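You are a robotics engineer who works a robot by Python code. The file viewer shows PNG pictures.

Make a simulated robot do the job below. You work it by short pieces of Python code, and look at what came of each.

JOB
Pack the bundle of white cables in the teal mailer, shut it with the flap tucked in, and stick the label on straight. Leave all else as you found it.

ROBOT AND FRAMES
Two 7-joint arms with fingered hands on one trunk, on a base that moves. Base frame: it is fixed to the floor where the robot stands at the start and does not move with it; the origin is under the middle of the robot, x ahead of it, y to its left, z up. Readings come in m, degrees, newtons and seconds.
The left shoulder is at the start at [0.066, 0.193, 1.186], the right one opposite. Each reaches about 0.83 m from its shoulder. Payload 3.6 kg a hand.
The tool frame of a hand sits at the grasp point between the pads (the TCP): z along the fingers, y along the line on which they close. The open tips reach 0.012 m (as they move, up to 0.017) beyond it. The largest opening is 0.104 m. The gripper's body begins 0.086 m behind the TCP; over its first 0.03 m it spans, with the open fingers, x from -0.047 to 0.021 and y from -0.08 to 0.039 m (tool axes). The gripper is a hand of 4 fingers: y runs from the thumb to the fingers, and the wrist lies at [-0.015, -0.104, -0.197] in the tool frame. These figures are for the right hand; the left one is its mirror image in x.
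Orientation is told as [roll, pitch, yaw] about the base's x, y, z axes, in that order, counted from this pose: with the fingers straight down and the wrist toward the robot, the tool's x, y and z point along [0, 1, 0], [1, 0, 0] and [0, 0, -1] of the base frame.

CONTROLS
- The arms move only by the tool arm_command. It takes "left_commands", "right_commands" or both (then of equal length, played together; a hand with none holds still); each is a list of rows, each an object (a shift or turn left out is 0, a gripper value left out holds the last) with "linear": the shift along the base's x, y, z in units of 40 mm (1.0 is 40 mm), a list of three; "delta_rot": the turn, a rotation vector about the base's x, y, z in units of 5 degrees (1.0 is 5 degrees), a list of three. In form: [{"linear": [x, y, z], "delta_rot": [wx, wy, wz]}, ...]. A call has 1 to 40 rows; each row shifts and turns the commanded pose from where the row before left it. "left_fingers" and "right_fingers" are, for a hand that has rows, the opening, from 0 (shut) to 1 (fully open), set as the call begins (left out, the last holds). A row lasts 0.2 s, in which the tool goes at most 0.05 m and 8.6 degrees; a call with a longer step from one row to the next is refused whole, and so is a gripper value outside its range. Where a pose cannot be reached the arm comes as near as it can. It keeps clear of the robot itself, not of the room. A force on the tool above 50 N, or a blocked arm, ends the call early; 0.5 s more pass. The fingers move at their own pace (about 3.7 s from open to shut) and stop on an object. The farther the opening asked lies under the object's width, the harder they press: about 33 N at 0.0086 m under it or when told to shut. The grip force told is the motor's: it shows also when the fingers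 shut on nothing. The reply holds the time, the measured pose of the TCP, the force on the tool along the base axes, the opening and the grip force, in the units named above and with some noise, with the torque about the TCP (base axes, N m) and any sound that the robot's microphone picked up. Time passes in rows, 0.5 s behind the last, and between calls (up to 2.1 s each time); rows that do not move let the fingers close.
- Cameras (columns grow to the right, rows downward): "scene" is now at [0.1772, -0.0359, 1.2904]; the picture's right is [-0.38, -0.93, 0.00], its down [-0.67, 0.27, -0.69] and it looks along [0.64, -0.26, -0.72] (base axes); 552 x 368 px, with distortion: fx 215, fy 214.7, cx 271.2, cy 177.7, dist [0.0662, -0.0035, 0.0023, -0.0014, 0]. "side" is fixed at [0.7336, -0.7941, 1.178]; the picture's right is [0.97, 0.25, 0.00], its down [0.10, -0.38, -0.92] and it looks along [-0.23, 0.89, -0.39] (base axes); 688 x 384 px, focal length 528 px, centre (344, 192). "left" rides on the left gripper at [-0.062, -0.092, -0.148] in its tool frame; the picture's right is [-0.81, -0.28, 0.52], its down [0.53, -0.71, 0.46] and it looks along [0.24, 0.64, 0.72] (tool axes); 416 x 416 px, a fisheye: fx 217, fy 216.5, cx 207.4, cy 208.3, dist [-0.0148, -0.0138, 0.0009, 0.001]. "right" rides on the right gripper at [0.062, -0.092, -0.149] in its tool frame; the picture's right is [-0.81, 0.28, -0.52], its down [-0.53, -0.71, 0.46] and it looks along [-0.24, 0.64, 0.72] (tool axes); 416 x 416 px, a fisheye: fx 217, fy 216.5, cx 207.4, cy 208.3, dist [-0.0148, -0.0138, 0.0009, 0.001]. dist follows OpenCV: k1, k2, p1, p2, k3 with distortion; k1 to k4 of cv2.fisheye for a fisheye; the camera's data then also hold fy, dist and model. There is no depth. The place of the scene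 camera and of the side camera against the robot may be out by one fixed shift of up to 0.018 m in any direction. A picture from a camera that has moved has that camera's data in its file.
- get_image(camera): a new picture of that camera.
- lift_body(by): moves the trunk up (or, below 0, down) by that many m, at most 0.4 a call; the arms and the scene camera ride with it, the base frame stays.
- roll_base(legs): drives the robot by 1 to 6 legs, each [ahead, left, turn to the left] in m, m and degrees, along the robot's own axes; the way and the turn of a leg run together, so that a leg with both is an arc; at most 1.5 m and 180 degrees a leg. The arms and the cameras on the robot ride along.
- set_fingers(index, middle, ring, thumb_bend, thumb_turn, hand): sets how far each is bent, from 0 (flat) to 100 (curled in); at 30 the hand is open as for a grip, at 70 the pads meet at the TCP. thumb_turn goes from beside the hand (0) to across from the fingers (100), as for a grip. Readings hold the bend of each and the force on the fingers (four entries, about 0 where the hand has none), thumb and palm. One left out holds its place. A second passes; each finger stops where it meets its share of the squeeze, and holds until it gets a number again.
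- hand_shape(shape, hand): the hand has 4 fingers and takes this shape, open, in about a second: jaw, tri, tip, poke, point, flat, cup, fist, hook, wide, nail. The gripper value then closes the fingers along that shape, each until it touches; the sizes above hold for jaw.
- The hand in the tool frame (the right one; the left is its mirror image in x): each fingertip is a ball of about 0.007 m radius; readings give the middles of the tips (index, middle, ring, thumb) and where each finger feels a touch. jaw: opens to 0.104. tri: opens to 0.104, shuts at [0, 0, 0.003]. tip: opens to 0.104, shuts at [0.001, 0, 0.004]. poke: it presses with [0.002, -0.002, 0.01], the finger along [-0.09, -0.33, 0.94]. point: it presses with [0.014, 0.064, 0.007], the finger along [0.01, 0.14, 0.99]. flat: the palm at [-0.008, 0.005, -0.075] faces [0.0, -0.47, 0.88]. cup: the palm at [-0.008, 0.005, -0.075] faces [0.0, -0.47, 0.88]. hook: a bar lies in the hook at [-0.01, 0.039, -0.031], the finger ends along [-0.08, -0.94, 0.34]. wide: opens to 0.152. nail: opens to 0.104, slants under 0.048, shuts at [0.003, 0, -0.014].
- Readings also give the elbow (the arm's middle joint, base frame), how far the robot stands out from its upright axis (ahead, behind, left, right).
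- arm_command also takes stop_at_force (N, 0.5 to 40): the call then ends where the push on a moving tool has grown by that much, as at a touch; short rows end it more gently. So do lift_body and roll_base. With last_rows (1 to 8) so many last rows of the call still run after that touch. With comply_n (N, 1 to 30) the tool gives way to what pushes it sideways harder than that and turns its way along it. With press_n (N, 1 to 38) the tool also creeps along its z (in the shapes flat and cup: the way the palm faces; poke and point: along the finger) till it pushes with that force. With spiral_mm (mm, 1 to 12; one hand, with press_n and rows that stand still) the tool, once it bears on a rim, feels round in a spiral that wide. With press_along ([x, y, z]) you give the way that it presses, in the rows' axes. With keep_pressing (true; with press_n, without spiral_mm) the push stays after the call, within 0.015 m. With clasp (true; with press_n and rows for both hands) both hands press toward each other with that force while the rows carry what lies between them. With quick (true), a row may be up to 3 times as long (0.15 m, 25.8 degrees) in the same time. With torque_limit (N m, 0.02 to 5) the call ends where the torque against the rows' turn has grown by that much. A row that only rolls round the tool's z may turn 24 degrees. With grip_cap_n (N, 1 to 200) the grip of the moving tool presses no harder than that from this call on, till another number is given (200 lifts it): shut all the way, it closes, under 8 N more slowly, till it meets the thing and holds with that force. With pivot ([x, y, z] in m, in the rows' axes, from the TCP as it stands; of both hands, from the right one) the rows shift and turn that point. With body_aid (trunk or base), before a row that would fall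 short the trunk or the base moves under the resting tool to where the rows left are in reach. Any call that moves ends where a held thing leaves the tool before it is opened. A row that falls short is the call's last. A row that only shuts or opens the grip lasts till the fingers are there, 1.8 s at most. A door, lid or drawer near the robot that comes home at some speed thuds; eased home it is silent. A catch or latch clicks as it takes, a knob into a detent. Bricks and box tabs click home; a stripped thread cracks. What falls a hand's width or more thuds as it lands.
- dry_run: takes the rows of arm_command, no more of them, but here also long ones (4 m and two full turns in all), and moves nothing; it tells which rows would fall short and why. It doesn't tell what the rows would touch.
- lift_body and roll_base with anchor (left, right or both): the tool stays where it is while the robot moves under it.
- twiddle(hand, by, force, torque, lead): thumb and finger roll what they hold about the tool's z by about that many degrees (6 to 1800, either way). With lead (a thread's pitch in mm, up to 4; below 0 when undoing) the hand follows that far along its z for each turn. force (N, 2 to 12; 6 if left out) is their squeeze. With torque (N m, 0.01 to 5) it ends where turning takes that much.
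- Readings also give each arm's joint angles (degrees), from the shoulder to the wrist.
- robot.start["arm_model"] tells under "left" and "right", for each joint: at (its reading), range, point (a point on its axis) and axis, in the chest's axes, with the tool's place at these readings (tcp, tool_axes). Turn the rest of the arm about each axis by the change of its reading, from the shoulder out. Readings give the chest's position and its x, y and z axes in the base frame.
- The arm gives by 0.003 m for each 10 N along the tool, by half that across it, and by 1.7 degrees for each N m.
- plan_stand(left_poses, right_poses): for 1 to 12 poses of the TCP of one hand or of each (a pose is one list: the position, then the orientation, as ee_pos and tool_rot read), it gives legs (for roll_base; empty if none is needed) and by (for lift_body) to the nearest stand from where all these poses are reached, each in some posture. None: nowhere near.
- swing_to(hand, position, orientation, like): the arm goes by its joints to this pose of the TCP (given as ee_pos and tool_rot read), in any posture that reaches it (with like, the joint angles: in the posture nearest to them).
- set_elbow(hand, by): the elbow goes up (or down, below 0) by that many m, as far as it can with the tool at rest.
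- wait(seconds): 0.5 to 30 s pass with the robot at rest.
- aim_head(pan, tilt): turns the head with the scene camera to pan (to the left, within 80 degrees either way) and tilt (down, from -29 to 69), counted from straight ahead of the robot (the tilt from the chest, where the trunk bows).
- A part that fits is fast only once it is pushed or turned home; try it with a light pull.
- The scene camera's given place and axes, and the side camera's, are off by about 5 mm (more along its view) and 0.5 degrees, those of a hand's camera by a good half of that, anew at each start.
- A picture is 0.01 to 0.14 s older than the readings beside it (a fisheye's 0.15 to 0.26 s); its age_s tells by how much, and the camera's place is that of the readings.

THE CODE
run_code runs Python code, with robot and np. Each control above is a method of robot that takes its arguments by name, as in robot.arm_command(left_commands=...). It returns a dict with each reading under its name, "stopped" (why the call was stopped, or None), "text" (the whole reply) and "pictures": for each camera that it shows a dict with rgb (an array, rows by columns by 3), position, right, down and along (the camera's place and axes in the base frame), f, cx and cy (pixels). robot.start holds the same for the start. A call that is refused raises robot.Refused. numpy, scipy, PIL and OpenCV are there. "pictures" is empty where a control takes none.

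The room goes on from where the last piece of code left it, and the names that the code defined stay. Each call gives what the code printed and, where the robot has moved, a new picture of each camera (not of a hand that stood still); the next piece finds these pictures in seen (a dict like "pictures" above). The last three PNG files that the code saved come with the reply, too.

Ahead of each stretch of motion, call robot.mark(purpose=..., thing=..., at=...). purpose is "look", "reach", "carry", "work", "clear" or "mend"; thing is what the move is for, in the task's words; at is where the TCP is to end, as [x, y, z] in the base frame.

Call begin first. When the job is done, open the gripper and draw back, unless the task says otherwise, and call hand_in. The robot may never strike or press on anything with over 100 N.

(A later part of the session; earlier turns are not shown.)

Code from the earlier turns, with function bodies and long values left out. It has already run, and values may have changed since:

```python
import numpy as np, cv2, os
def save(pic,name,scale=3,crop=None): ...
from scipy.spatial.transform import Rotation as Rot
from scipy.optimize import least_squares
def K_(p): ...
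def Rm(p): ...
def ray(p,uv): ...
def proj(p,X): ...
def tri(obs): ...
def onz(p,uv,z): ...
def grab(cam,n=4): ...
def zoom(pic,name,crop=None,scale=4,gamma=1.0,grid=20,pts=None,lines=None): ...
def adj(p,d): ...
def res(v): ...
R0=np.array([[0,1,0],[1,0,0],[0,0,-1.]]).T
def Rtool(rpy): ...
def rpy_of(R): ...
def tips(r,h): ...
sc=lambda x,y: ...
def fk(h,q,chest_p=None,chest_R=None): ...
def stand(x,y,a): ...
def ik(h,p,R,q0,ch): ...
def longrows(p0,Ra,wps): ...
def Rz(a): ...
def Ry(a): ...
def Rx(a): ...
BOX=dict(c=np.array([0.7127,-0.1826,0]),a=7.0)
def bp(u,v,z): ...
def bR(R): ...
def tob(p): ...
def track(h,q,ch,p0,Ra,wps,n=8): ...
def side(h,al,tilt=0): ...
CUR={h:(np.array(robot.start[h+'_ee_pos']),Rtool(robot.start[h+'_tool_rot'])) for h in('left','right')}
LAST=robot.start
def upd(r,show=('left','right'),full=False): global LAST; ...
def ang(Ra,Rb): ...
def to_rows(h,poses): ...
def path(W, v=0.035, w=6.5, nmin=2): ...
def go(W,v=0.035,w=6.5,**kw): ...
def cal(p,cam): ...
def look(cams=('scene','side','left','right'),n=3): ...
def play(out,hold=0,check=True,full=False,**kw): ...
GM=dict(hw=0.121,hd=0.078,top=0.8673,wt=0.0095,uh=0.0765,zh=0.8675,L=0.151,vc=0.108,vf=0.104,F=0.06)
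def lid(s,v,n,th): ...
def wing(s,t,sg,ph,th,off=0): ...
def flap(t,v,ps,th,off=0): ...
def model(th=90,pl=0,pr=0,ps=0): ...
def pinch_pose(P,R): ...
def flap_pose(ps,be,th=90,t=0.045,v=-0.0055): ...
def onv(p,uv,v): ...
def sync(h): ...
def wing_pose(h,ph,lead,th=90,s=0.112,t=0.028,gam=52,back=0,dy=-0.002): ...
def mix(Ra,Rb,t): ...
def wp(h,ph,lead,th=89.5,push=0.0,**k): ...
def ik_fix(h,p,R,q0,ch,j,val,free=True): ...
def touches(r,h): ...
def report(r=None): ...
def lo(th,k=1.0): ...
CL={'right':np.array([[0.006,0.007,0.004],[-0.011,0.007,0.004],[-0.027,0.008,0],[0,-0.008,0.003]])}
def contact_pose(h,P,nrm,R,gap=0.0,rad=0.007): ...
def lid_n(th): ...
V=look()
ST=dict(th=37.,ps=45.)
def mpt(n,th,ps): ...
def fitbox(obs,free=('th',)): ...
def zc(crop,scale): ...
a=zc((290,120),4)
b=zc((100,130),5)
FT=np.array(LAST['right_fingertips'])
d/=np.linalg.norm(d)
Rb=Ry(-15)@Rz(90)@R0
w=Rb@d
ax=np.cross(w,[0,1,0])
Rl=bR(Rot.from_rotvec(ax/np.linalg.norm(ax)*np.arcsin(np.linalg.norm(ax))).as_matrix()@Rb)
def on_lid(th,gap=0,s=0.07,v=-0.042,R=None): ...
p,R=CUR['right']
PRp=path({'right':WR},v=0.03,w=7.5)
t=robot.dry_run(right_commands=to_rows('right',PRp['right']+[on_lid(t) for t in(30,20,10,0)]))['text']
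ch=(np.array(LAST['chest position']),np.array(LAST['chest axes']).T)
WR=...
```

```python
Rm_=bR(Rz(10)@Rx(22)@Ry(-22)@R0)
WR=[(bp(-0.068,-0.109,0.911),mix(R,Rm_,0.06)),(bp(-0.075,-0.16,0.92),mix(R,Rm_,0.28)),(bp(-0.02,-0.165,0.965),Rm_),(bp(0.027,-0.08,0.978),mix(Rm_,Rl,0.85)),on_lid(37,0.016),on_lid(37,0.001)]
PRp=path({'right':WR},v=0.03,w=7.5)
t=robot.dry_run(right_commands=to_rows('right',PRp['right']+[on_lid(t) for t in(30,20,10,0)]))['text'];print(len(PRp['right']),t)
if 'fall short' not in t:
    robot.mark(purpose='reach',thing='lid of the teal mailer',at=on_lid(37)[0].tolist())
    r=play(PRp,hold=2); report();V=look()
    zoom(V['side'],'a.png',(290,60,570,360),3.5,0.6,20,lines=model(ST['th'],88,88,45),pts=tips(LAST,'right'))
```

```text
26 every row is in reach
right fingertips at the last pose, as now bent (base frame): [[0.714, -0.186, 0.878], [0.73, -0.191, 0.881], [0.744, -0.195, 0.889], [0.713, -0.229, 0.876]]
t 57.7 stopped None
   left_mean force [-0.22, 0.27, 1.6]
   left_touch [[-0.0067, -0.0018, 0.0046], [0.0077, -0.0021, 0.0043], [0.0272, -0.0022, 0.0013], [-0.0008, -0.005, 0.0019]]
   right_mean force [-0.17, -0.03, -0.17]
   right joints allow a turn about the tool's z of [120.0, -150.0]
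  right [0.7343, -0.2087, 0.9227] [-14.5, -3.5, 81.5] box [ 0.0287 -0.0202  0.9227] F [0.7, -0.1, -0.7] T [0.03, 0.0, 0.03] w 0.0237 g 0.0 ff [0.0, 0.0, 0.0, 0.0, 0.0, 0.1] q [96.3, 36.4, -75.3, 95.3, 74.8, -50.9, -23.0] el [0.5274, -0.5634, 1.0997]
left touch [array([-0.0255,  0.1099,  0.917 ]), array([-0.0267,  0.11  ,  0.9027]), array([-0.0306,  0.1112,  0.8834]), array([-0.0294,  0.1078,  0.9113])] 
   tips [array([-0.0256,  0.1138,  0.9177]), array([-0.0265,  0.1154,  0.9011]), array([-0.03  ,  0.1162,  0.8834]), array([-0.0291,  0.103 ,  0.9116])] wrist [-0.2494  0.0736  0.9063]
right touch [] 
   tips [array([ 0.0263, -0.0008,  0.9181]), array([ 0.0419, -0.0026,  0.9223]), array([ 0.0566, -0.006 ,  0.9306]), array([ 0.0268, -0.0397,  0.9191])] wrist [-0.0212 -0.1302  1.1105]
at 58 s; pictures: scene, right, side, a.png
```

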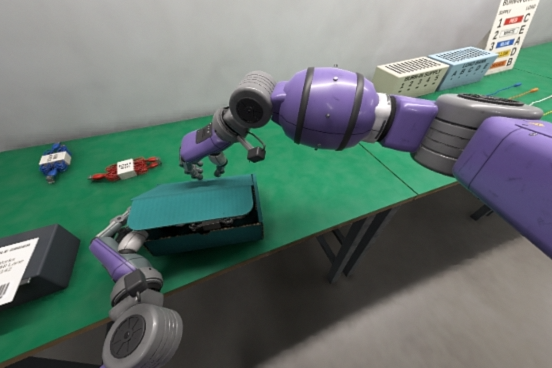

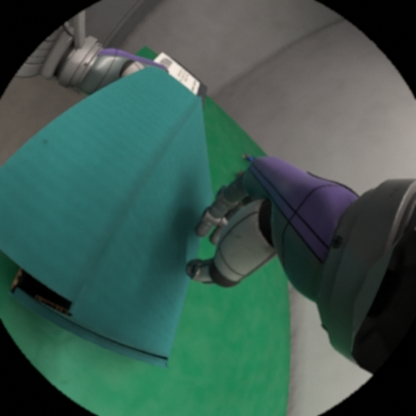

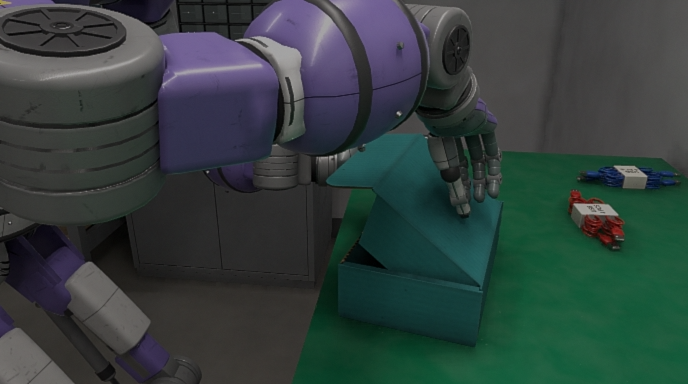

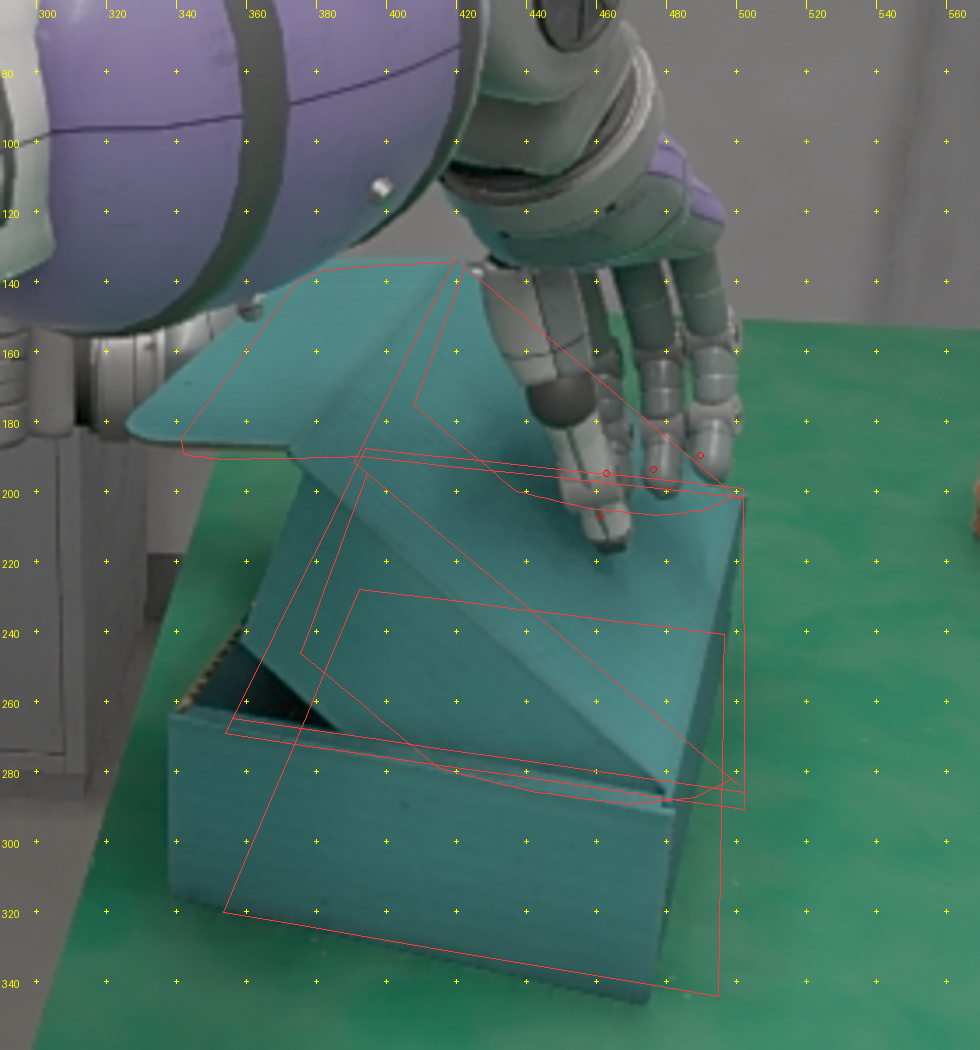

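```python
a=zc((290,60),3.5)
fitbox([(V['side'],'BRT',a(675,813)),(V['side'],'FRB',a(172,896)),(V['side'],'FRT',a(169,715)),(V['side'],'BRB',a(648,1004)),(V['side'],'cR',a(288,449)),(V['side'],'cL',a(457,260))])
report()
zoom(V['scene'],'a.png',(100,130,290,290),5,0.5,20,lines=model(ST['th'],88,88,45))
zoom(V['right'],'b.png',(0,40,300,400),3,0.6,20,lines=model(ST['th'],88,88,45))
zoom(V['left'],'c.png',(100,150,416,416),3.5,0.5,20,lines=model(ST['th'],88,88,45))
```

```text
{'c': array([ 0.6964, -0.1899,  0.    ]), 'a': np.float64(-5.849750296555844)} {'th': np.float64(37.04714322474397), 'ps': 45.0} [-0.9  0.4 -0.7 -0.9  0.1  0.4  0.2 -0.6  1.2  1.6 -0.  -0.7 -0. ]
left touch [array([-0.0258,  0.11  ,  0.917 ]), array([-0.0269,  0.11  ,  0.9027]), array([-0.0309,  0.1109,  0.8834]), array([-0.0294,  0.1076,  0.9113])] 
   tips [array([-0.0262,  0.1139,  0.9177]), array([-0.0272,  0.1154,  0.9011]), array([-0.0308,  0.1159,  0.8834]), array([-0.0287,  0.1028,  0.9116])] wrist [-0.2456  0.0543  0.9063]
right touch [] 
   tips [array([0.0355, 0.0043, 0.9181]), array([0.0512, 0.0038, 0.9223]), array([0.0662, 0.0017, 0.9306]), array([ 0.0394, -0.0345,  0.9191])] wrist [-0.0005 -0.1288  1.1105]
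at 58 s; pictures: a.png, b.png, c.png
```

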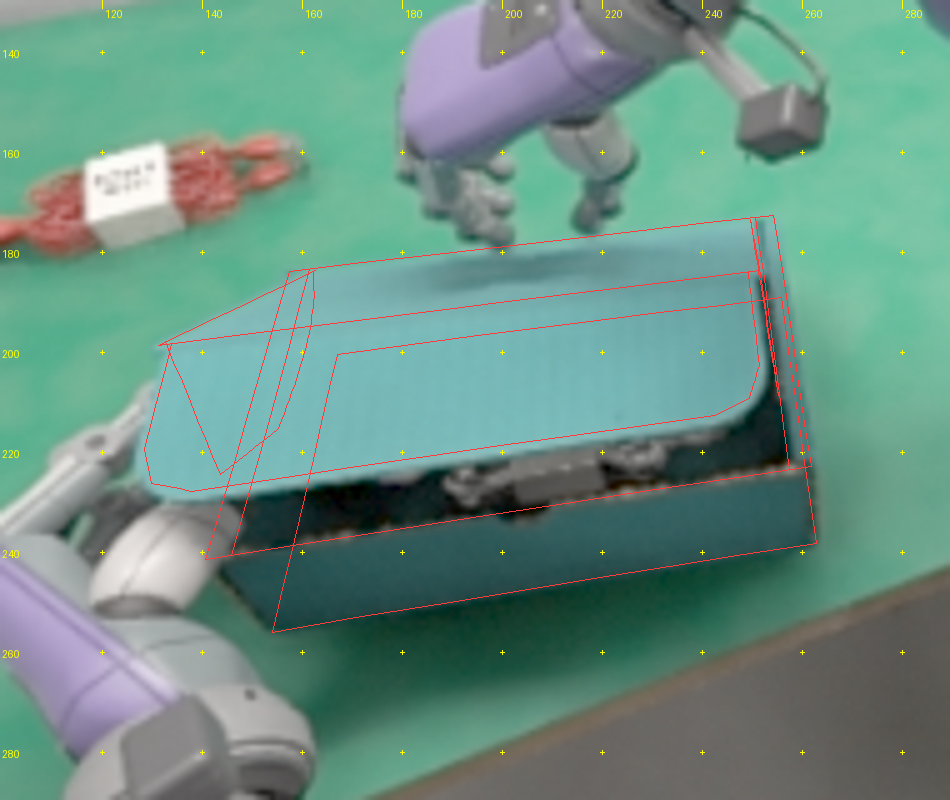

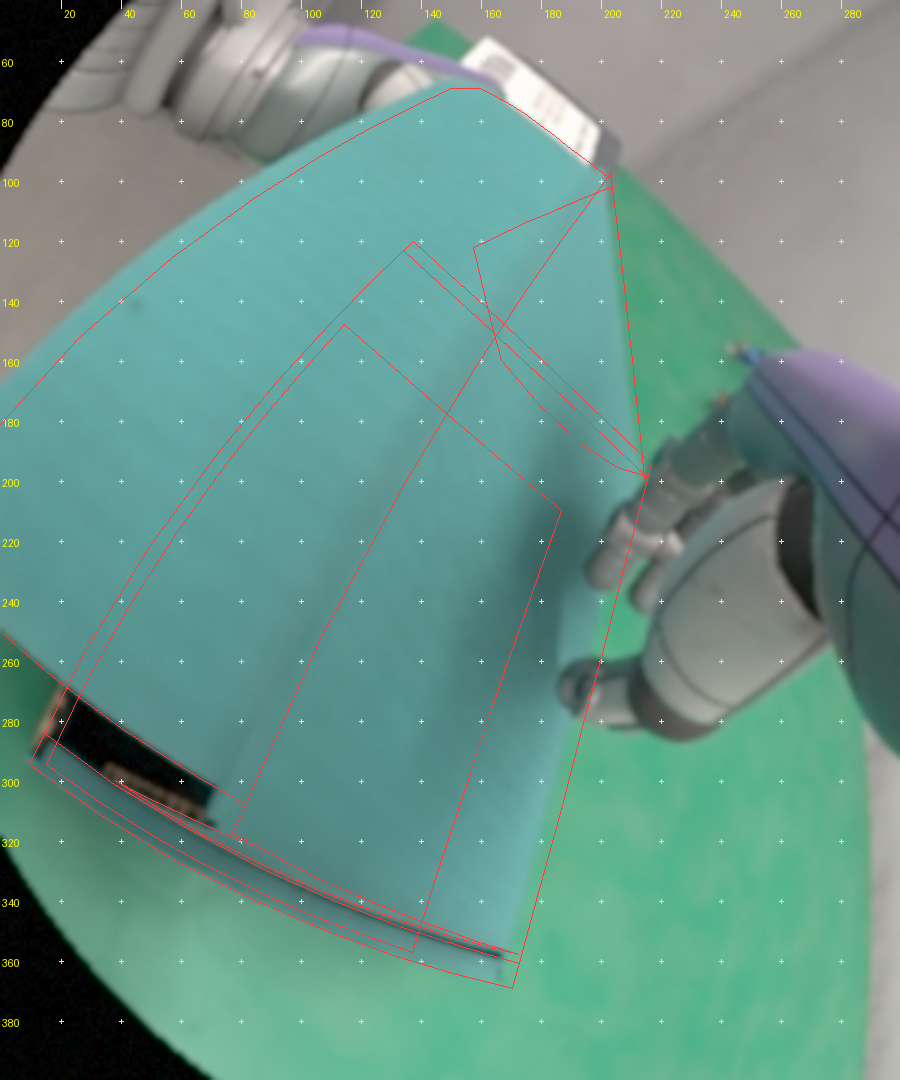

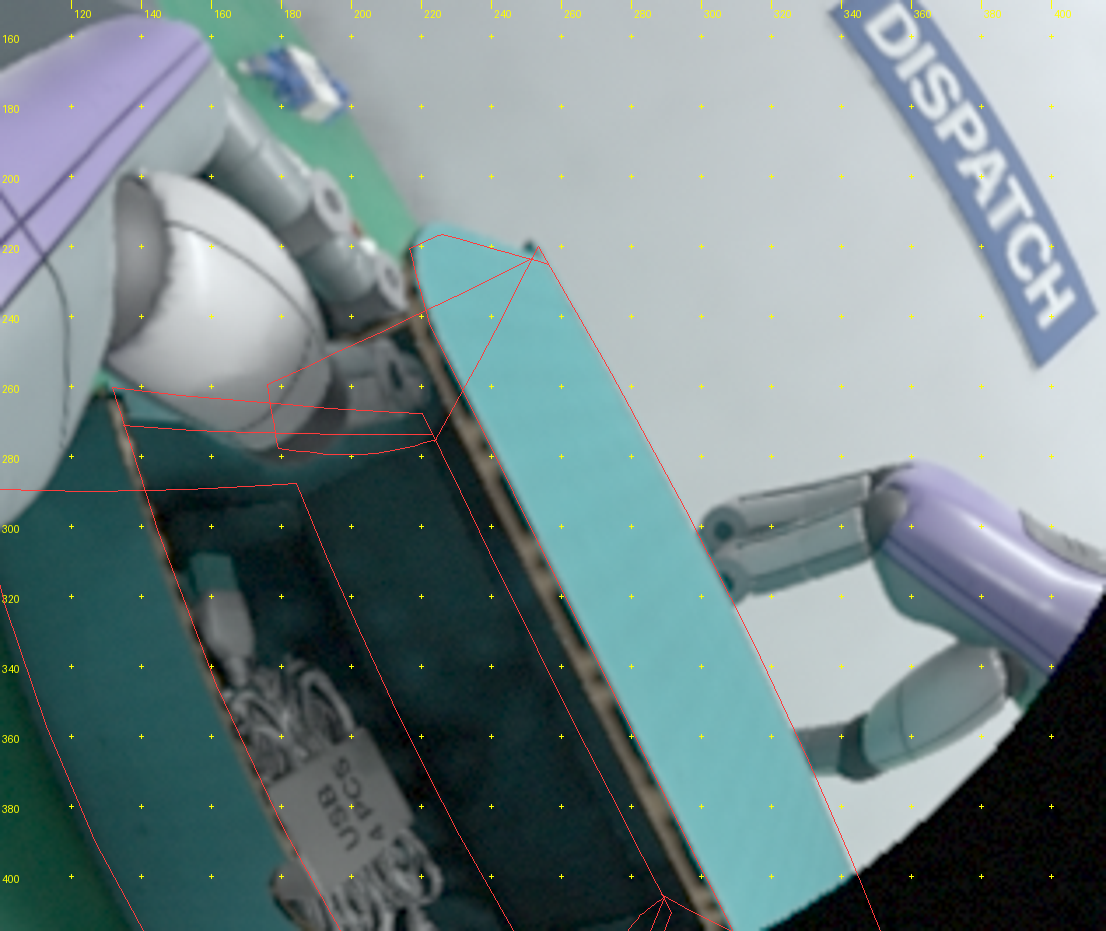

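```python
Rlb=Rot.from_rotvec(ax/np.linalg.norm(ax)*np.arcsin(np.linalg.norm(ax))).as_matrix()@Rb
Rl=bR(Rlb); CL['right']=np.array(LAST['right_fingertips'])
print(sync('right'),sync('left'))
r=go({'right':[on_lid(37,-0.0025,v=-0.036)]},v=0.006,hold=2)
report()
```

```text
[ 0.0011 -0.0006 -0.0005] [-0.0008  0.0001  0.0006]
t 59.3 stopped None
   left_mean force [-1.33, 0.81, 0.12]
   left_touch [[-0.0075, -0.0017, 0.0051], [0.0108, -0.002, 0.0032], [0.0266, -0.0021, 0.0016], [0.0, -0.0046, 0.0013]]
   right_mean force [2.93, -0.49, 3.57]
   right_touch [[0.0094, 0.0195, 0.0107], None, None, [0.0018, -0.0224, 0.0133]]
   right joints allow a turn about the tool's z of [110.0, -160.0]
  right [0.7218, -0.2091, 0.9194] [-15.4, -4.1, 76.3] box [ 0.0272 -0.0165  0.9194] F [2.6, -0.3, 4.4] T [-0.07, 0.0, 0.0] w 0.0211 g 0.1 ff [1.9, 0.0, 0.0, 0.0, 3.2, 0.0] q [94.9, 38.1, -75.6, 101.7, 65.0, -51.0, -10.4] el [0.5228, -0.5719, 1.0965]
left touch [array([-0.0272,  0.11  ,  0.9183]), array([-0.0301,  0.1104,  0.9001]), array([-0.0325,  0.1109,  0.8844]), array([-0.0319,  0.1081,  0.911 ])] 
   tips [array([-0.0282,  0.1139,  0.9182]), array([-0.0303,  0.1146,  0.9014]), array([-0.0328,  0.1159,  0.8839]), array([-0.0318,  0.1026,  0.9113])] wrist [-0.2476  0.0543  0.9066]
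right touch [array([0.0238, 0.0045, 0.908 ]), None, None, array([ 0.026 , -0.038 ,  0.9045])] 
   tips [array([0.0251, 0.0035, 0.9146]), array([0.0405, 0.001 , 0.9194]), array([ 0.0551, -0.0026,  0.9279]), array([ 0.027 , -0.0349,  0.9154])] wrist [-0.0264 -0.1279  1.1054]
at 59 s; pictures: scene, right, side
```

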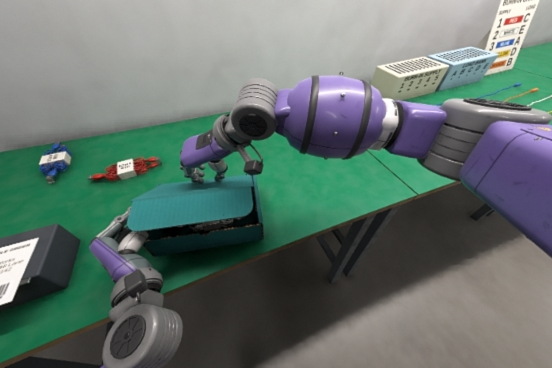

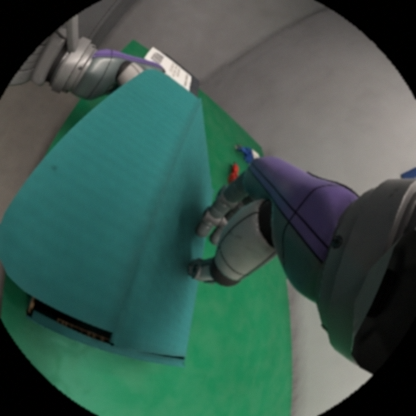

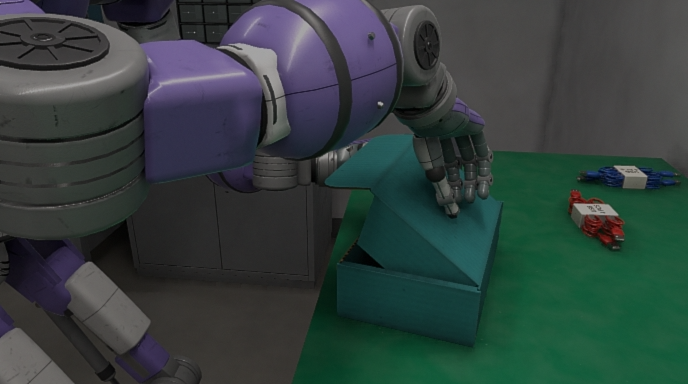

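```python
robot.mark(purpose='clear',thing='left wing of the teal mailer',at=bp(-0.125,0.135,0.925).tolist())
r=upd(robot.arm_command(left_commands=[{}],left_fingers=0.22)); report()
V=look()
zoom(V['side'],'a.png',(290,60,570,360),3.5,0.6,20,lines=model(36,88,88,45),pts=tips(LAST,'right'))
zoom(V['left'],'c.png',(100,150,416,416),3.5,0.5,20,lines=model(36,88,88,45))
```

```text
t 61.0 stopped None
   left_mean force [-0.67, 0.4, 0.05]
   right_mean force [2.5, -0.49, 3.3]
   right_touch [[0.0101, 0.0174, 0.0118], None, None, [0.002, -0.0219, 0.0121]]
   left joints allow a turn about the tool's z of [270.0, -140.0]
  left [0.6768, -0.0749, 0.9107] [-86.7, 0.0, 71.5] box [-0.0313  0.1124  0.9107] F [0.1, -0.4, 0.8] T [0.04, 0.01, -0.02] w 0.022 g 0.2 ff [0.0, 0.0, 0.0, 0.0, 0.1, 0.0] q [26.4, 22.0, -38.1, 113.7, -63.4, -55.6, 165.4] el [0.2171, 0.0504, 0.8908]
  right [0.7218, -0.2093, 0.9194] [-15.3, -4.2, 76.2] box [ 0.0272 -0.0167  0.9194] F [2.7, -0.5, 5.3] T [0.04, -0.01, -0.01] w 0.021 g 0.1 ff [3.9, 0.0, 0.1, 0.0, 1.5, 0.0] q [94.9, 38.1, -75.6, 101.7, 65.1, -51.0, -10.4] el [0.5228, -0.5719, 1.0965]
left touch [] 
   tips [array([-0.023 ,  0.1298,  0.9175]), array([-0.0248,  0.1289,  0.8994]), array([-0.0281,  0.1312,  0.8832]), array([-0.033 ,  0.0932,  0.911 ])] wrist [-0.2468  0.0542  0.9071]
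right touch [array([0.0232, 0.0024, 0.9067]), None, None, array([ 0.0256, -0.0377,  0.9056])] 
   tips [array([0.0247, 0.0007, 0.9155]), array([ 0.0411, -0.0006,  0.9196]), array([ 0.0551, -0.0028,  0.9279]), array([ 0.027 , -0.0351,  0.9154])] wrist [-0.0263 -0.1283  1.1052]
at 61 s; pictures: scene, left, side, a.png, c.png
```

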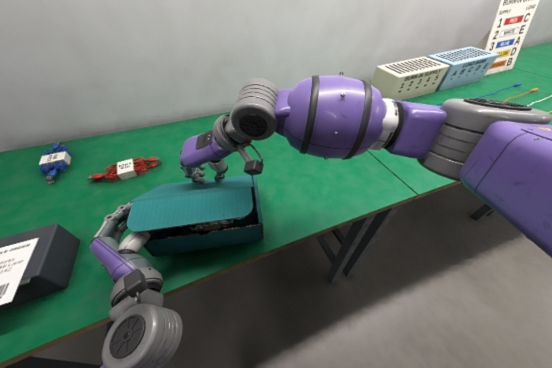

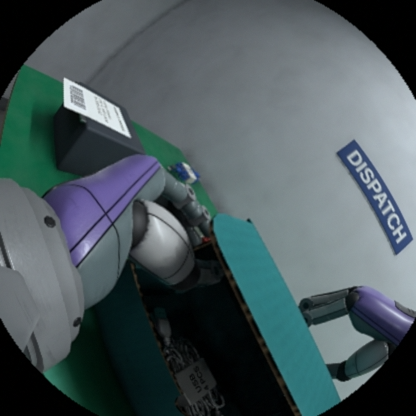

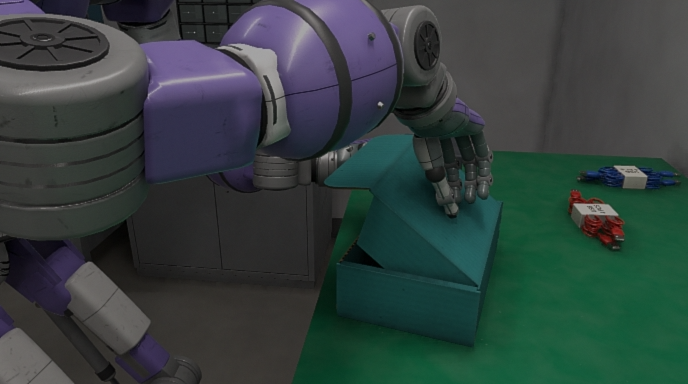

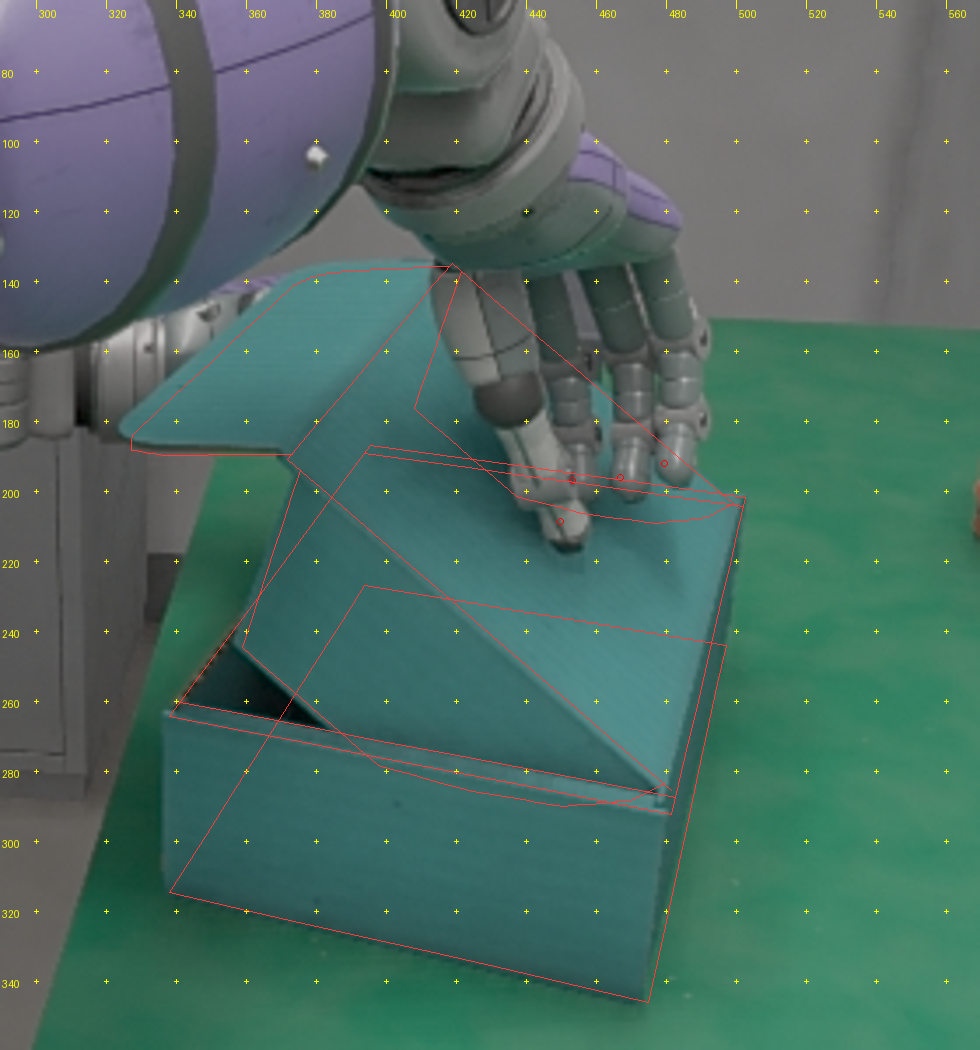

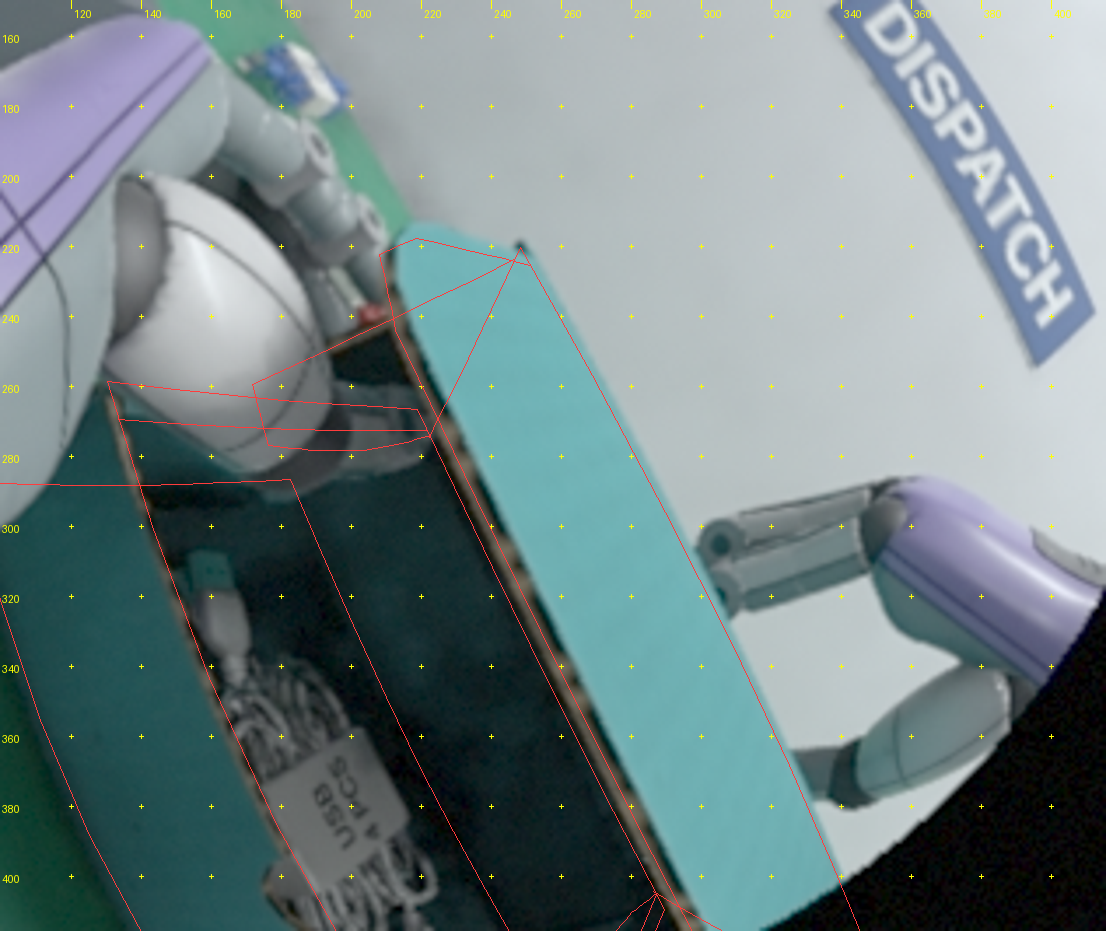

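```python
BOX['c']=bp(-0.0015,0,0);GM['F']=0.061
CL['left']=np.array([[-0.0062,0.0185,0.004],[0.011,0.0185,0.004],[0.0275,0.0195,0],[0,-0.019,0.003]])
def on_flap(ps,th,be,gap=0,t=0.046,v=-0.008):
    R=bR(Ry(-be)@R0); return (flap(t,v,ps,th,off=0.0015+0.008+gap)-R@CL['left'][1],R)
print(sync('left'));p,R=CUR['left'];RF=on_flap(44,36,38)[1];print(ang(R,RF))
WL=[(bp(-0.078,0.112,0.912),mix(R,RF,0.08)),(bp(-0.122,0.125,0.925),mix(R,RF,0.4)),(bp(-0.14,0.09,0.965),mix(R,RF,0.8)),on_flap(44,36,38,0.022,v=0.01),on_flap(44,36,38,0.003)]
PLp=path({'left':WL},v=0.03,w=7.5)
st1=[on_flap(ps,36,38+(ps-44)*0.33) for ps in(48,55,63,71,79,85,88)]
t=robot.dry_run(left_commands=to_rows('left',PLp['left']+st1+[on_flap(100,31,58),on_flap(109,27,60),on_flap(109,19,60)]))['text'];print(len(PLp['left']),t)
for q,Rq in (PLp['left']+st1)[::2]: print([tob(q+Rq@x).round(3).tolist() for x in (CL['left'][3],CL['left'][0],CL['left'][2],[-0.01,0.04,-0.035],[-0.062,-0.092,-0.149],[0.015,-0.104,-0.197])])
if 'fall short' not in t:
    robot.mark(purpose='reach',thing='flap of the teal mailer',at=WL[-1][0].tolist())
    r=play(PLp); report();V=look()
    zoom(V['side'],'a.png',(240,60,540,360),3.5,0.6,20,lines=model(36,88,88,44),pts=tips(LAST,'left'))
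    zoom(V['left'],'c.png',(60,60,416,416),3,0.5,20,lines=model(36,88,88,44))
```

```text
[ 0.0011 -0.      0.0005]
94.8685093980189
16 left hand would fall short: row 10, 11, 12 (row 10: joint 4 at its end (1 is at the shoulder); short by 0.013 m and 7.0 degrees; another posture of the arm reaches the last pose; with body_aid the robot looks for a place from which the rows are in reach)
left fingertips at the last pose, as now bent (base frame): [[0.618, -0.208, 0.871], [0.619, -0.19, 0.87], [0.619, -0.174, 0.872], [0.599, -0.199, 0.838]]
[[-0.048, 0.093, 0.91], [-0.038, 0.129, 0.918], [-0.044, 0.132, 0.885], [-0.071, 0.158, 0.925], [-0.208, 0.054, 0.982], [-0.263, 0.057, 0.908]]
[[-0.095, 0.096, 0.909], [-0.081, 0.129, 0.922], [-0.089, 0.139, 0.891], [-0.111, 0.159, 0.937], [-0.253, 0.055, 0.983], [-0.311, 0.075, 0.915]]
[[-0.119, 0.107, 0.912], [-0.102, 0.135, 0.931], [-0.11, 0.152, 0.903], [-0.127, 0.162, 0.955], [-0.276, 0.062, 0.988], [-0.336, 0.103, 0.933]]
[[-0.135, 0.109, 0.919], [-0.113, 0.13, 0.943], [-0.122, 0.155, 0.921], [-0.134, 0.154, 0.975], [-0.289, 0.061, 0.997], [-0.349, 0.119, 0.958]]
[[-0.147, 0.101, 0.936], [-0.122, 0.114, 0.962], [-0.129, 0.144, 0.947], [-0.138, 0.131, 1.0], [-0.3, 0.049, 1.014], [-0.356, 0.118, 0.995]]
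[[-0.151, 0.085, 0.95], [-0.124, 0.09, 0.976], [-0.129, 0.123, 0.969], [-0.135, 0.098, 1.018], [-0.303, 0.029, 1.028], [-0.353, 0.105, 1.03]]
[[-0.135, 0.036, 0.956], [-0.106, 0.033, 0.98], [-0.109, 0.067, 0.98], [-0.115, 0.034, 1.024], [-0.287, -0.025, 1.032], [-0.33, 0.053, 1.052]]
[[-0.123, -0.012, 0.949], [-0.093, -0.018, 0.972], [-0.095, 0.015, 0.976], [-0.1, -0.022, 1.016], [-0.274, -0.074, 1.024], [-0.313, 0.003, 1.055]]
[[-0.121, -0.019, 0.932], [-0.092, -0.025, 0.955], [-0.094, 0.009, 0.959], [-0.1, -0.029, 0.999], [-0.274, -0.081, 1.004], [-0.314, -0.004, 1.033]]
[[-0.118, -0.019, 0.918], [-0.09, -0.025, 0.943], [-0.092, 0.008, 0.947], [-0.102, -0.029, 0.986], [-0.276, -0.081, 0.976], [-0.318, -0.004, 1.002]]
[[-0.11, -0.019, 0.903], [-0.085, -0.025, 0.931], [-0.087, 0.008, 0.935], [-0.101, -0.029, 0.973], [-0.273, -0.081, 0.946], [-0.317, -0.004, 0.968]]
[[-0.104, -0.019, 0.896], [-0.081, -0.025, 0.925], [-0.083, 0.009, 0.928], [-0.099, -0.029, 0.966], [-0.269, -0.081, 0.931], [-0.315, -0.004, 0.95]]
at 61 s; pictures: scene, side
```

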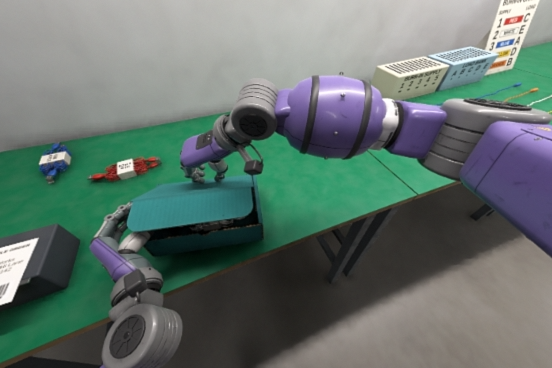

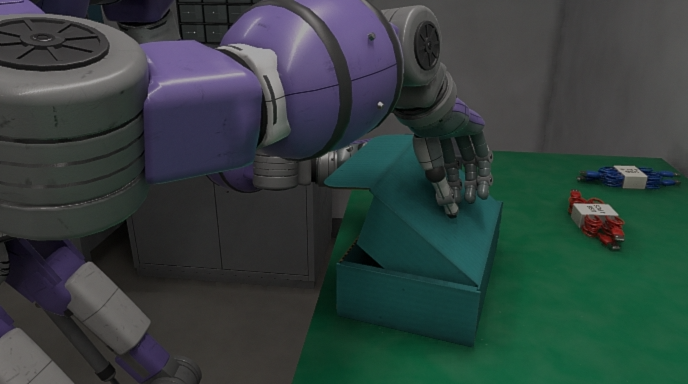

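```python
WL=[(bp(-0.076,0.114,0.912),mix(R,RF,0.08)),(bp(-0.082,0.16,0.924),mix(R,RF,0.35)),(bp(-0.085,0.148,0.982),mix(R,RF,0.72)),(bp(-0.1,0.05,0.992),mix(R,RF,0.97)),on_flap(44,36,38,0.016),on_flap(44,36,38,0.003)]
PLp=path({'left':WL},v=0.03,w=7.5)
t=robot.dry_run(left_commands=to_rows('left',PLp['left']+st1+[on_flap(100,31,58),on_flap(109,27,60),on_flap(109,19,60)]))['text'];print(len(PLp['left']),t)
for q,Rq in (PLp['left'])[::1]: print([tob(q+Rq@x).round(3).tolist() for x in (CL['left'][3],CL['left'][2],[0,-0.036,-0.04])])
if 'fall short' not in t:
    robot.mark(purpose='reach',thing='flap of the teal mailer',at=WL[-1][0].tolist())
    r=play(PLp); report();V=look()
    zoom(V['side'],'a.png',(240,60,540,360),3.5,0.6,20,lines=model(36,88,88,44),pts=tips(LAST,'left'))
    zoom(V['left'],'c.png',(60,60,416,416),3,0.5,20,lines=model(36,88,88,44))
```

```text
17 left hand would fall short: row 12, 13, 14 (row 12: joint 4 at its end (1 is at the shoulder); short by 0.033 m and 7.0 degrees; another posture of the arm reaches the last pose; with body_aid the robot looks for a place from which the rows are in reach)
left fingertips at the last pose, as now bent (base frame): [[0.617, -0.208, 0.871], [0.619, -0.19, 0.87], [0.618, -0.174, 0.872], [0.598, -0.199, 0.838]]
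[[-0.051, 0.092, 0.91], [-0.047, 0.132, 0.885], [-0.096, 0.086, 0.913]]
[[-0.078, 0.095, 0.91], [-0.073, 0.136, 0.887], [-0.124, 0.089, 0.913]]
[[-0.081, 0.107, 0.909], [-0.075, 0.151, 0.891], [-0.127, 0.104, 0.914]]
[[-0.084, 0.127, 0.911], [-0.077, 0.172, 0.898], [-0.13, 0.125, 0.917]]
[[-0.087, 0.142, 0.914], [-0.078, 0.188, 0.906], [-0.132, 0.141, 0.922]]
[[-0.089, 0.145, 0.919], [-0.078, 0.191, 0.916], [-0.134, 0.144, 0.929]]
[[-0.09, 0.145, 0.931], [-0.077, 0.19, 0.933], [-0.135, 0.146, 0.942]]
[[-0.092, 0.144, 0.946], [-0.077, 0.189, 0.953], [-0.136, 0.145, 0.959]]
[[-0.094, 0.143, 0.96], [-0.076, 0.185, 0.971], [-0.137, 0.144, 0.975]]
[[-0.096, 0.14, 0.968], [-0.075, 0.18, 0.983], [-0.138, 0.142, 0.985]]
[[-0.099, 0.124, 0.972], [-0.077, 0.161, 0.991], [-0.142, 0.125, 0.991]]
[[-0.105, 0.091, 0.976], [-0.081, 0.125, 0.998], [-0.147, 0.092, 0.996]]
[[-0.112, 0.056, 0.978], [-0.085, 0.086, 1.002], [-0.152, 0.057, 1.0]]
[[-0.117, 0.023, 0.975], [-0.089, 0.052, 1.0], [-0.157, 0.023, 0.998]]
[[-0.123, -0.01, 0.963], [-0.094, 0.018, 0.989], [-0.163, -0.01, 0.986]]
[[-0.124, -0.019, 0.951], [-0.096, 0.008, 0.977], [-0.164, -0.019, 0.974]]
[[-0.122, -0.019, 0.939], [-0.094, 0.008, 0.965], [-0.162, -0.019, 0.963]]
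at 61 s; pictures: scene, side
```

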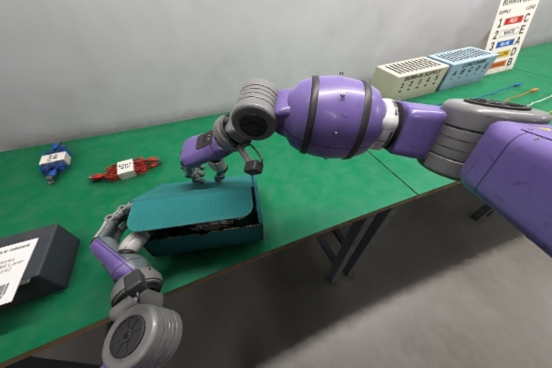

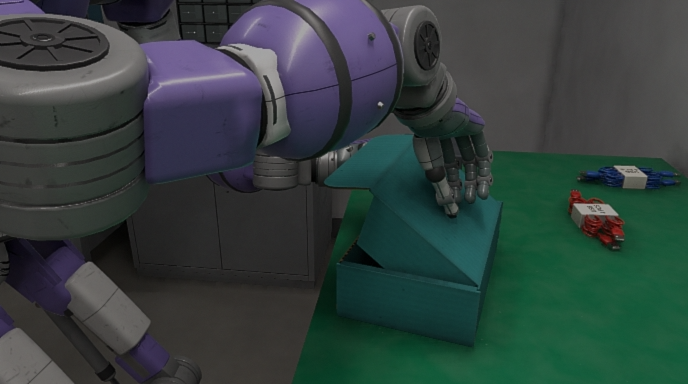

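```python
CL['left']=np.array([[-0.0062,0.0245,0.004],[0.011,0.0245,0.004],[0.0275,0.025,0],[0,-0.025,0.003]])
RF=on_flap(44,36,45)[1];RT=on_flap(44,36,56)[1]
WL=[(bp(-0.076,0.114,0.912),mix(R,RT,0.08)),(bp(-0.08,0.165,0.926),mix(R,RT,0.35)),(bp(-0.075,0.155,0.985),mix(R,RT,0.72)),(bp(-0.09,0.05,0.997),RT),on_flap(44,36,48,0.028,t=0.052),on_flap(44,36,45,0.003)]
PLp=path({'left':WL},v=0.03,w=7.5)
st1=[on_flap(ps,36,45+(ps-44)*0.2) for ps in(48,55,63,71,79,85,88)]
t=robot.dry_run(left_commands=to_rows('left',PLp['left']+st1+[on_flap(100,31,58),on_flap(109,27,60),on_flap(109,19,60)]))['text'];print(len(PLp['left']),t)
for q,Rq in (PLp['left'])[::1]: print([tob(q+Rq@x).round(3).tolist() for x in (CL['left'][3],CL['left'][2],[0,-0.04,-0.04])])
print(tob(flap(0.061,0,44,36)))
```

```text
18 left hand would fall short: row 15 (row 15: joint 4 at its end (1 is at the shoulder); short by 0.013 m and 1.0 degrees; another posture of the arm reaches the last pose; with body_aid the robot looks for a place from which the rows are in reach)
left fingertips at the last pose, as now bent (base frame): [[0.615, -0.208, 0.865], [0.616, -0.19, 0.864], [0.616, -0.174, 0.867], [0.596, -0.199, 0.833]]
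[[-0.051, 0.086, 0.91], [-0.045, 0.137, 0.885], [-0.097, 0.081, 0.913]]
[[-0.079, 0.089, 0.909], [-0.072, 0.141, 0.887], [-0.124, 0.084, 0.912]]
[[-0.081, 0.102, 0.908], [-0.073, 0.156, 0.893], [-0.126, 0.098, 0.911]]
[[-0.084, 0.124, 0.909], [-0.074, 0.18, 0.901], [-0.129, 0.121, 0.913]]
[[-0.086, 0.141, 0.912], [-0.075, 0.197, 0.91], [-0.131, 0.139, 0.916]]
[[-0.086, 0.145, 0.917], [-0.073, 0.2, 0.922], [-0.131, 0.143, 0.922]]
[[-0.086, 0.146, 0.929], [-0.071, 0.2, 0.94], [-0.131, 0.145, 0.935]]
[[-0.085, 0.146, 0.943], [-0.069, 0.198, 0.961], [-0.13, 0.146, 0.95]]
[[-0.085, 0.146, 0.957], [-0.067, 0.195, 0.98], [-0.129, 0.146, 0.964]]
[[-0.084, 0.144, 0.964], [-0.065, 0.19, 0.993], [-0.129, 0.145, 0.973]]
[[-0.086, 0.13, 0.968], [-0.065, 0.17, 1.002], [-0.131, 0.13, 0.978]]
[[-0.091, 0.099, 0.972], [-0.068, 0.135, 1.01], [-0.135, 0.099, 0.982]]
[[-0.097, 0.066, 0.974], [-0.073, 0.096, 1.016], [-0.142, 0.066, 0.985]]
[[-0.106, 0.037, 0.974], [-0.08, 0.064, 1.016], [-0.15, 0.037, 0.987]]
[[-0.122, 0.004, 0.967], [-0.094, 0.032, 1.008], [-0.165, 0.004, 0.981]]
[[-0.134, -0.017, 0.954], [-0.104, 0.01, 0.993], [-0.177, -0.017, 0.971]]
[[-0.133, -0.019, 0.938], [-0.1, 0.008, 0.976], [-0.174, -0.019, 0.957]]
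[[-0.128, -0.019, 0.927], [-0.095, 0.008, 0.965], [-0.169, -0.019, 0.947]]
[-0.1053  0.      0.9472]
at 61 s; pictures: scene, side
```

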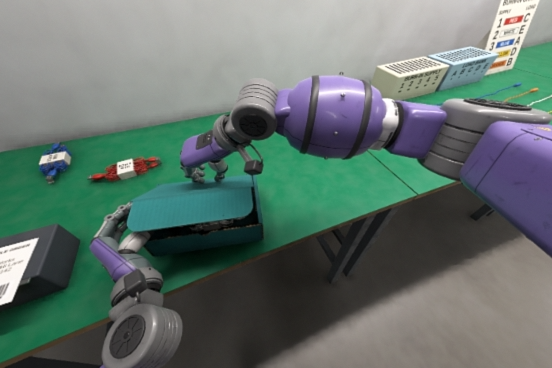

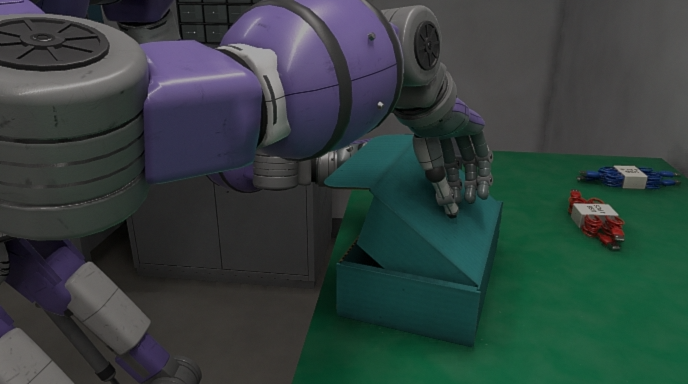

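```python
WL=[(bp(-0.076,0.114,0.912),mix(R,RT,0.08)),(bp(-0.095,0.145,0.932),mix(R,RT,0.45)),(bp(-0.106,0.13,0.954),mix(R,RT,0.87)),on_flap(44,36,56,0.012,v=0.02),on_flap(44,36,56,0.003)]
PLp=path({'left':WL},v=0.03,w=7.5)
st1=[on_flap(ps,36,56) for ps in(48,55,63,71,79,85,88)]
t=robot.dry_run(left_commands=to_rows('left',PLp['left']+st1+[on_flap(100,31,58),on_flap(109,27,60),on_flap(109,19,60)]))['text'];print(len(PLp['left']),t)
for q,Rq in (PLp['left'])[::1]: print([tob(q+Rq@x).round(3).tolist() for x in (CL['left'][3],CL['left'][0],[-0.017,0.035,-0.04])])
if 'fall short' not in t:
    robot.mark(purpose='reach',thing='flap of the teal mailer',at=WL[-1][0].tolist())
    r=play(PLp,left_fingers=0.33); report();V=look()
    zoom(V['side'],'a.png',(240,60,540,360),3.5,0.6,20,lines=model(36,88,88,44),pts=tips(LAST,'left'))
    zoom(V['left'],'c.png',(60,60,416,416),3,0.5,20,lines=model(36,88,88,44))
```

```text
18 every row is in reach
left fingertips at the last pose, as now bent (base frame): [[0.615, -0.207, 0.866], [0.616, -0.189, 0.865], [0.616, -0.173, 0.867], [0.596, -0.198, 0.833]]
[[-0.05, 0.087, 0.91], [-0.037, 0.135, 0.918], [-0.077, 0.154, 0.932]]
[[-0.078, 0.089, 0.909], [-0.064, 0.135, 0.92], [-0.104, 0.154, 0.936]]
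[[-0.086, 0.095, 0.908], [-0.071, 0.14, 0.924], [-0.109, 0.158, 0.944]]
[[-0.091, 0.105, 0.909], [-0.075, 0.147, 0.931], [-0.112, 0.163, 0.953]]
[[-0.096, 0.115, 0.912], [-0.078, 0.154, 0.938], [-0.114, 0.168, 0.963]]
[[-0.099, 0.123, 0.915], [-0.08, 0.158, 0.945], [-0.115, 0.17, 0.972]]
[[-0.103, 0.127, 0.917], [-0.082, 0.157, 0.951], [-0.117, 0.167, 0.98]]
[[-0.106, 0.128, 0.921], [-0.083, 0.153, 0.957], [-0.118, 0.16, 0.988]]
[[-0.109, 0.128, 0.924], [-0.085, 0.148, 0.963], [-0.118, 0.152, 0.996]]
[[-0.111, 0.128, 0.928], [-0.086, 0.142, 0.969], [-0.119, 0.143, 1.002]]
[[-0.114, 0.127, 0.931], [-0.088, 0.136, 0.972], [-0.12, 0.133, 1.006]]
[[-0.117, 0.125, 0.932], [-0.09, 0.128, 0.973], [-0.121, 0.122, 1.007]]
[[-0.119, 0.109, 0.932], [-0.092, 0.11, 0.973], [-0.123, 0.103, 1.007]]
[[-0.121, 0.08, 0.931], [-0.093, 0.078, 0.973], [-0.124, 0.07, 1.006]]
[[-0.122, 0.044, 0.931], [-0.094, 0.04, 0.972], [-0.125, 0.031, 1.005]]
[[-0.122, 0.012, 0.93], [-0.093, 0.006, 0.971], [-0.124, -0.005, 1.004]]
[[-0.121, -0.009, 0.925], [-0.093, -0.016, 0.966], [-0.123, -0.026, 0.999]]
[[-0.121, -0.019, 0.921], [-0.092, -0.025, 0.962], [-0.123, -0.036, 0.995]]
t 65.0 stopped None
   right_touch [None, None, None, [0.0038, -0.0231, 0.0125]]
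   left joints allow a turn about the tool's z of [250.0, -60.0]
  left [0.5843, -0.1981, 0.9438] [0.1, -55.7, -5.7] box [-0.1092 -0.0196  0.9438] F [0.5, -0.1, 0.0] T [0.01, -0.01, 0.0] w 0.0332 g 0.1 ff [0.0, 0.1, 0.1, 0.0, 0.0, 0.0] q [32.0, 30.2, -62.3, 133.9, -62.9, -59.1, 70.7] el [0.2317, 0.0865, 0.9071]
left touch [] 
   tips [array([-0.092 , -0.0252,  0.9609]), array([-0.0924, -0.0088,  0.9612]), array([-0.0942,  0.0071,  0.9642]), array([-0.121 , -0.0193,  0.9206])] wrist [-0.3306 -0.0055  0.9689]
right touch [None, None, None, array([ 0.025 , -0.0387,  0.9048])] 
   tips [array([0.0265, 0.003 , 0.9156]), array([ 0.0421, -0.0005,  0.9196]), array([ 0.0561, -0.0027,  0.9278]), array([ 0.0269, -0.036 ,  0.9148])] wrist [-0.0248 -0.128   1.1056]
at 65 s; pictures: scene, left, side, a.png, c.png
```

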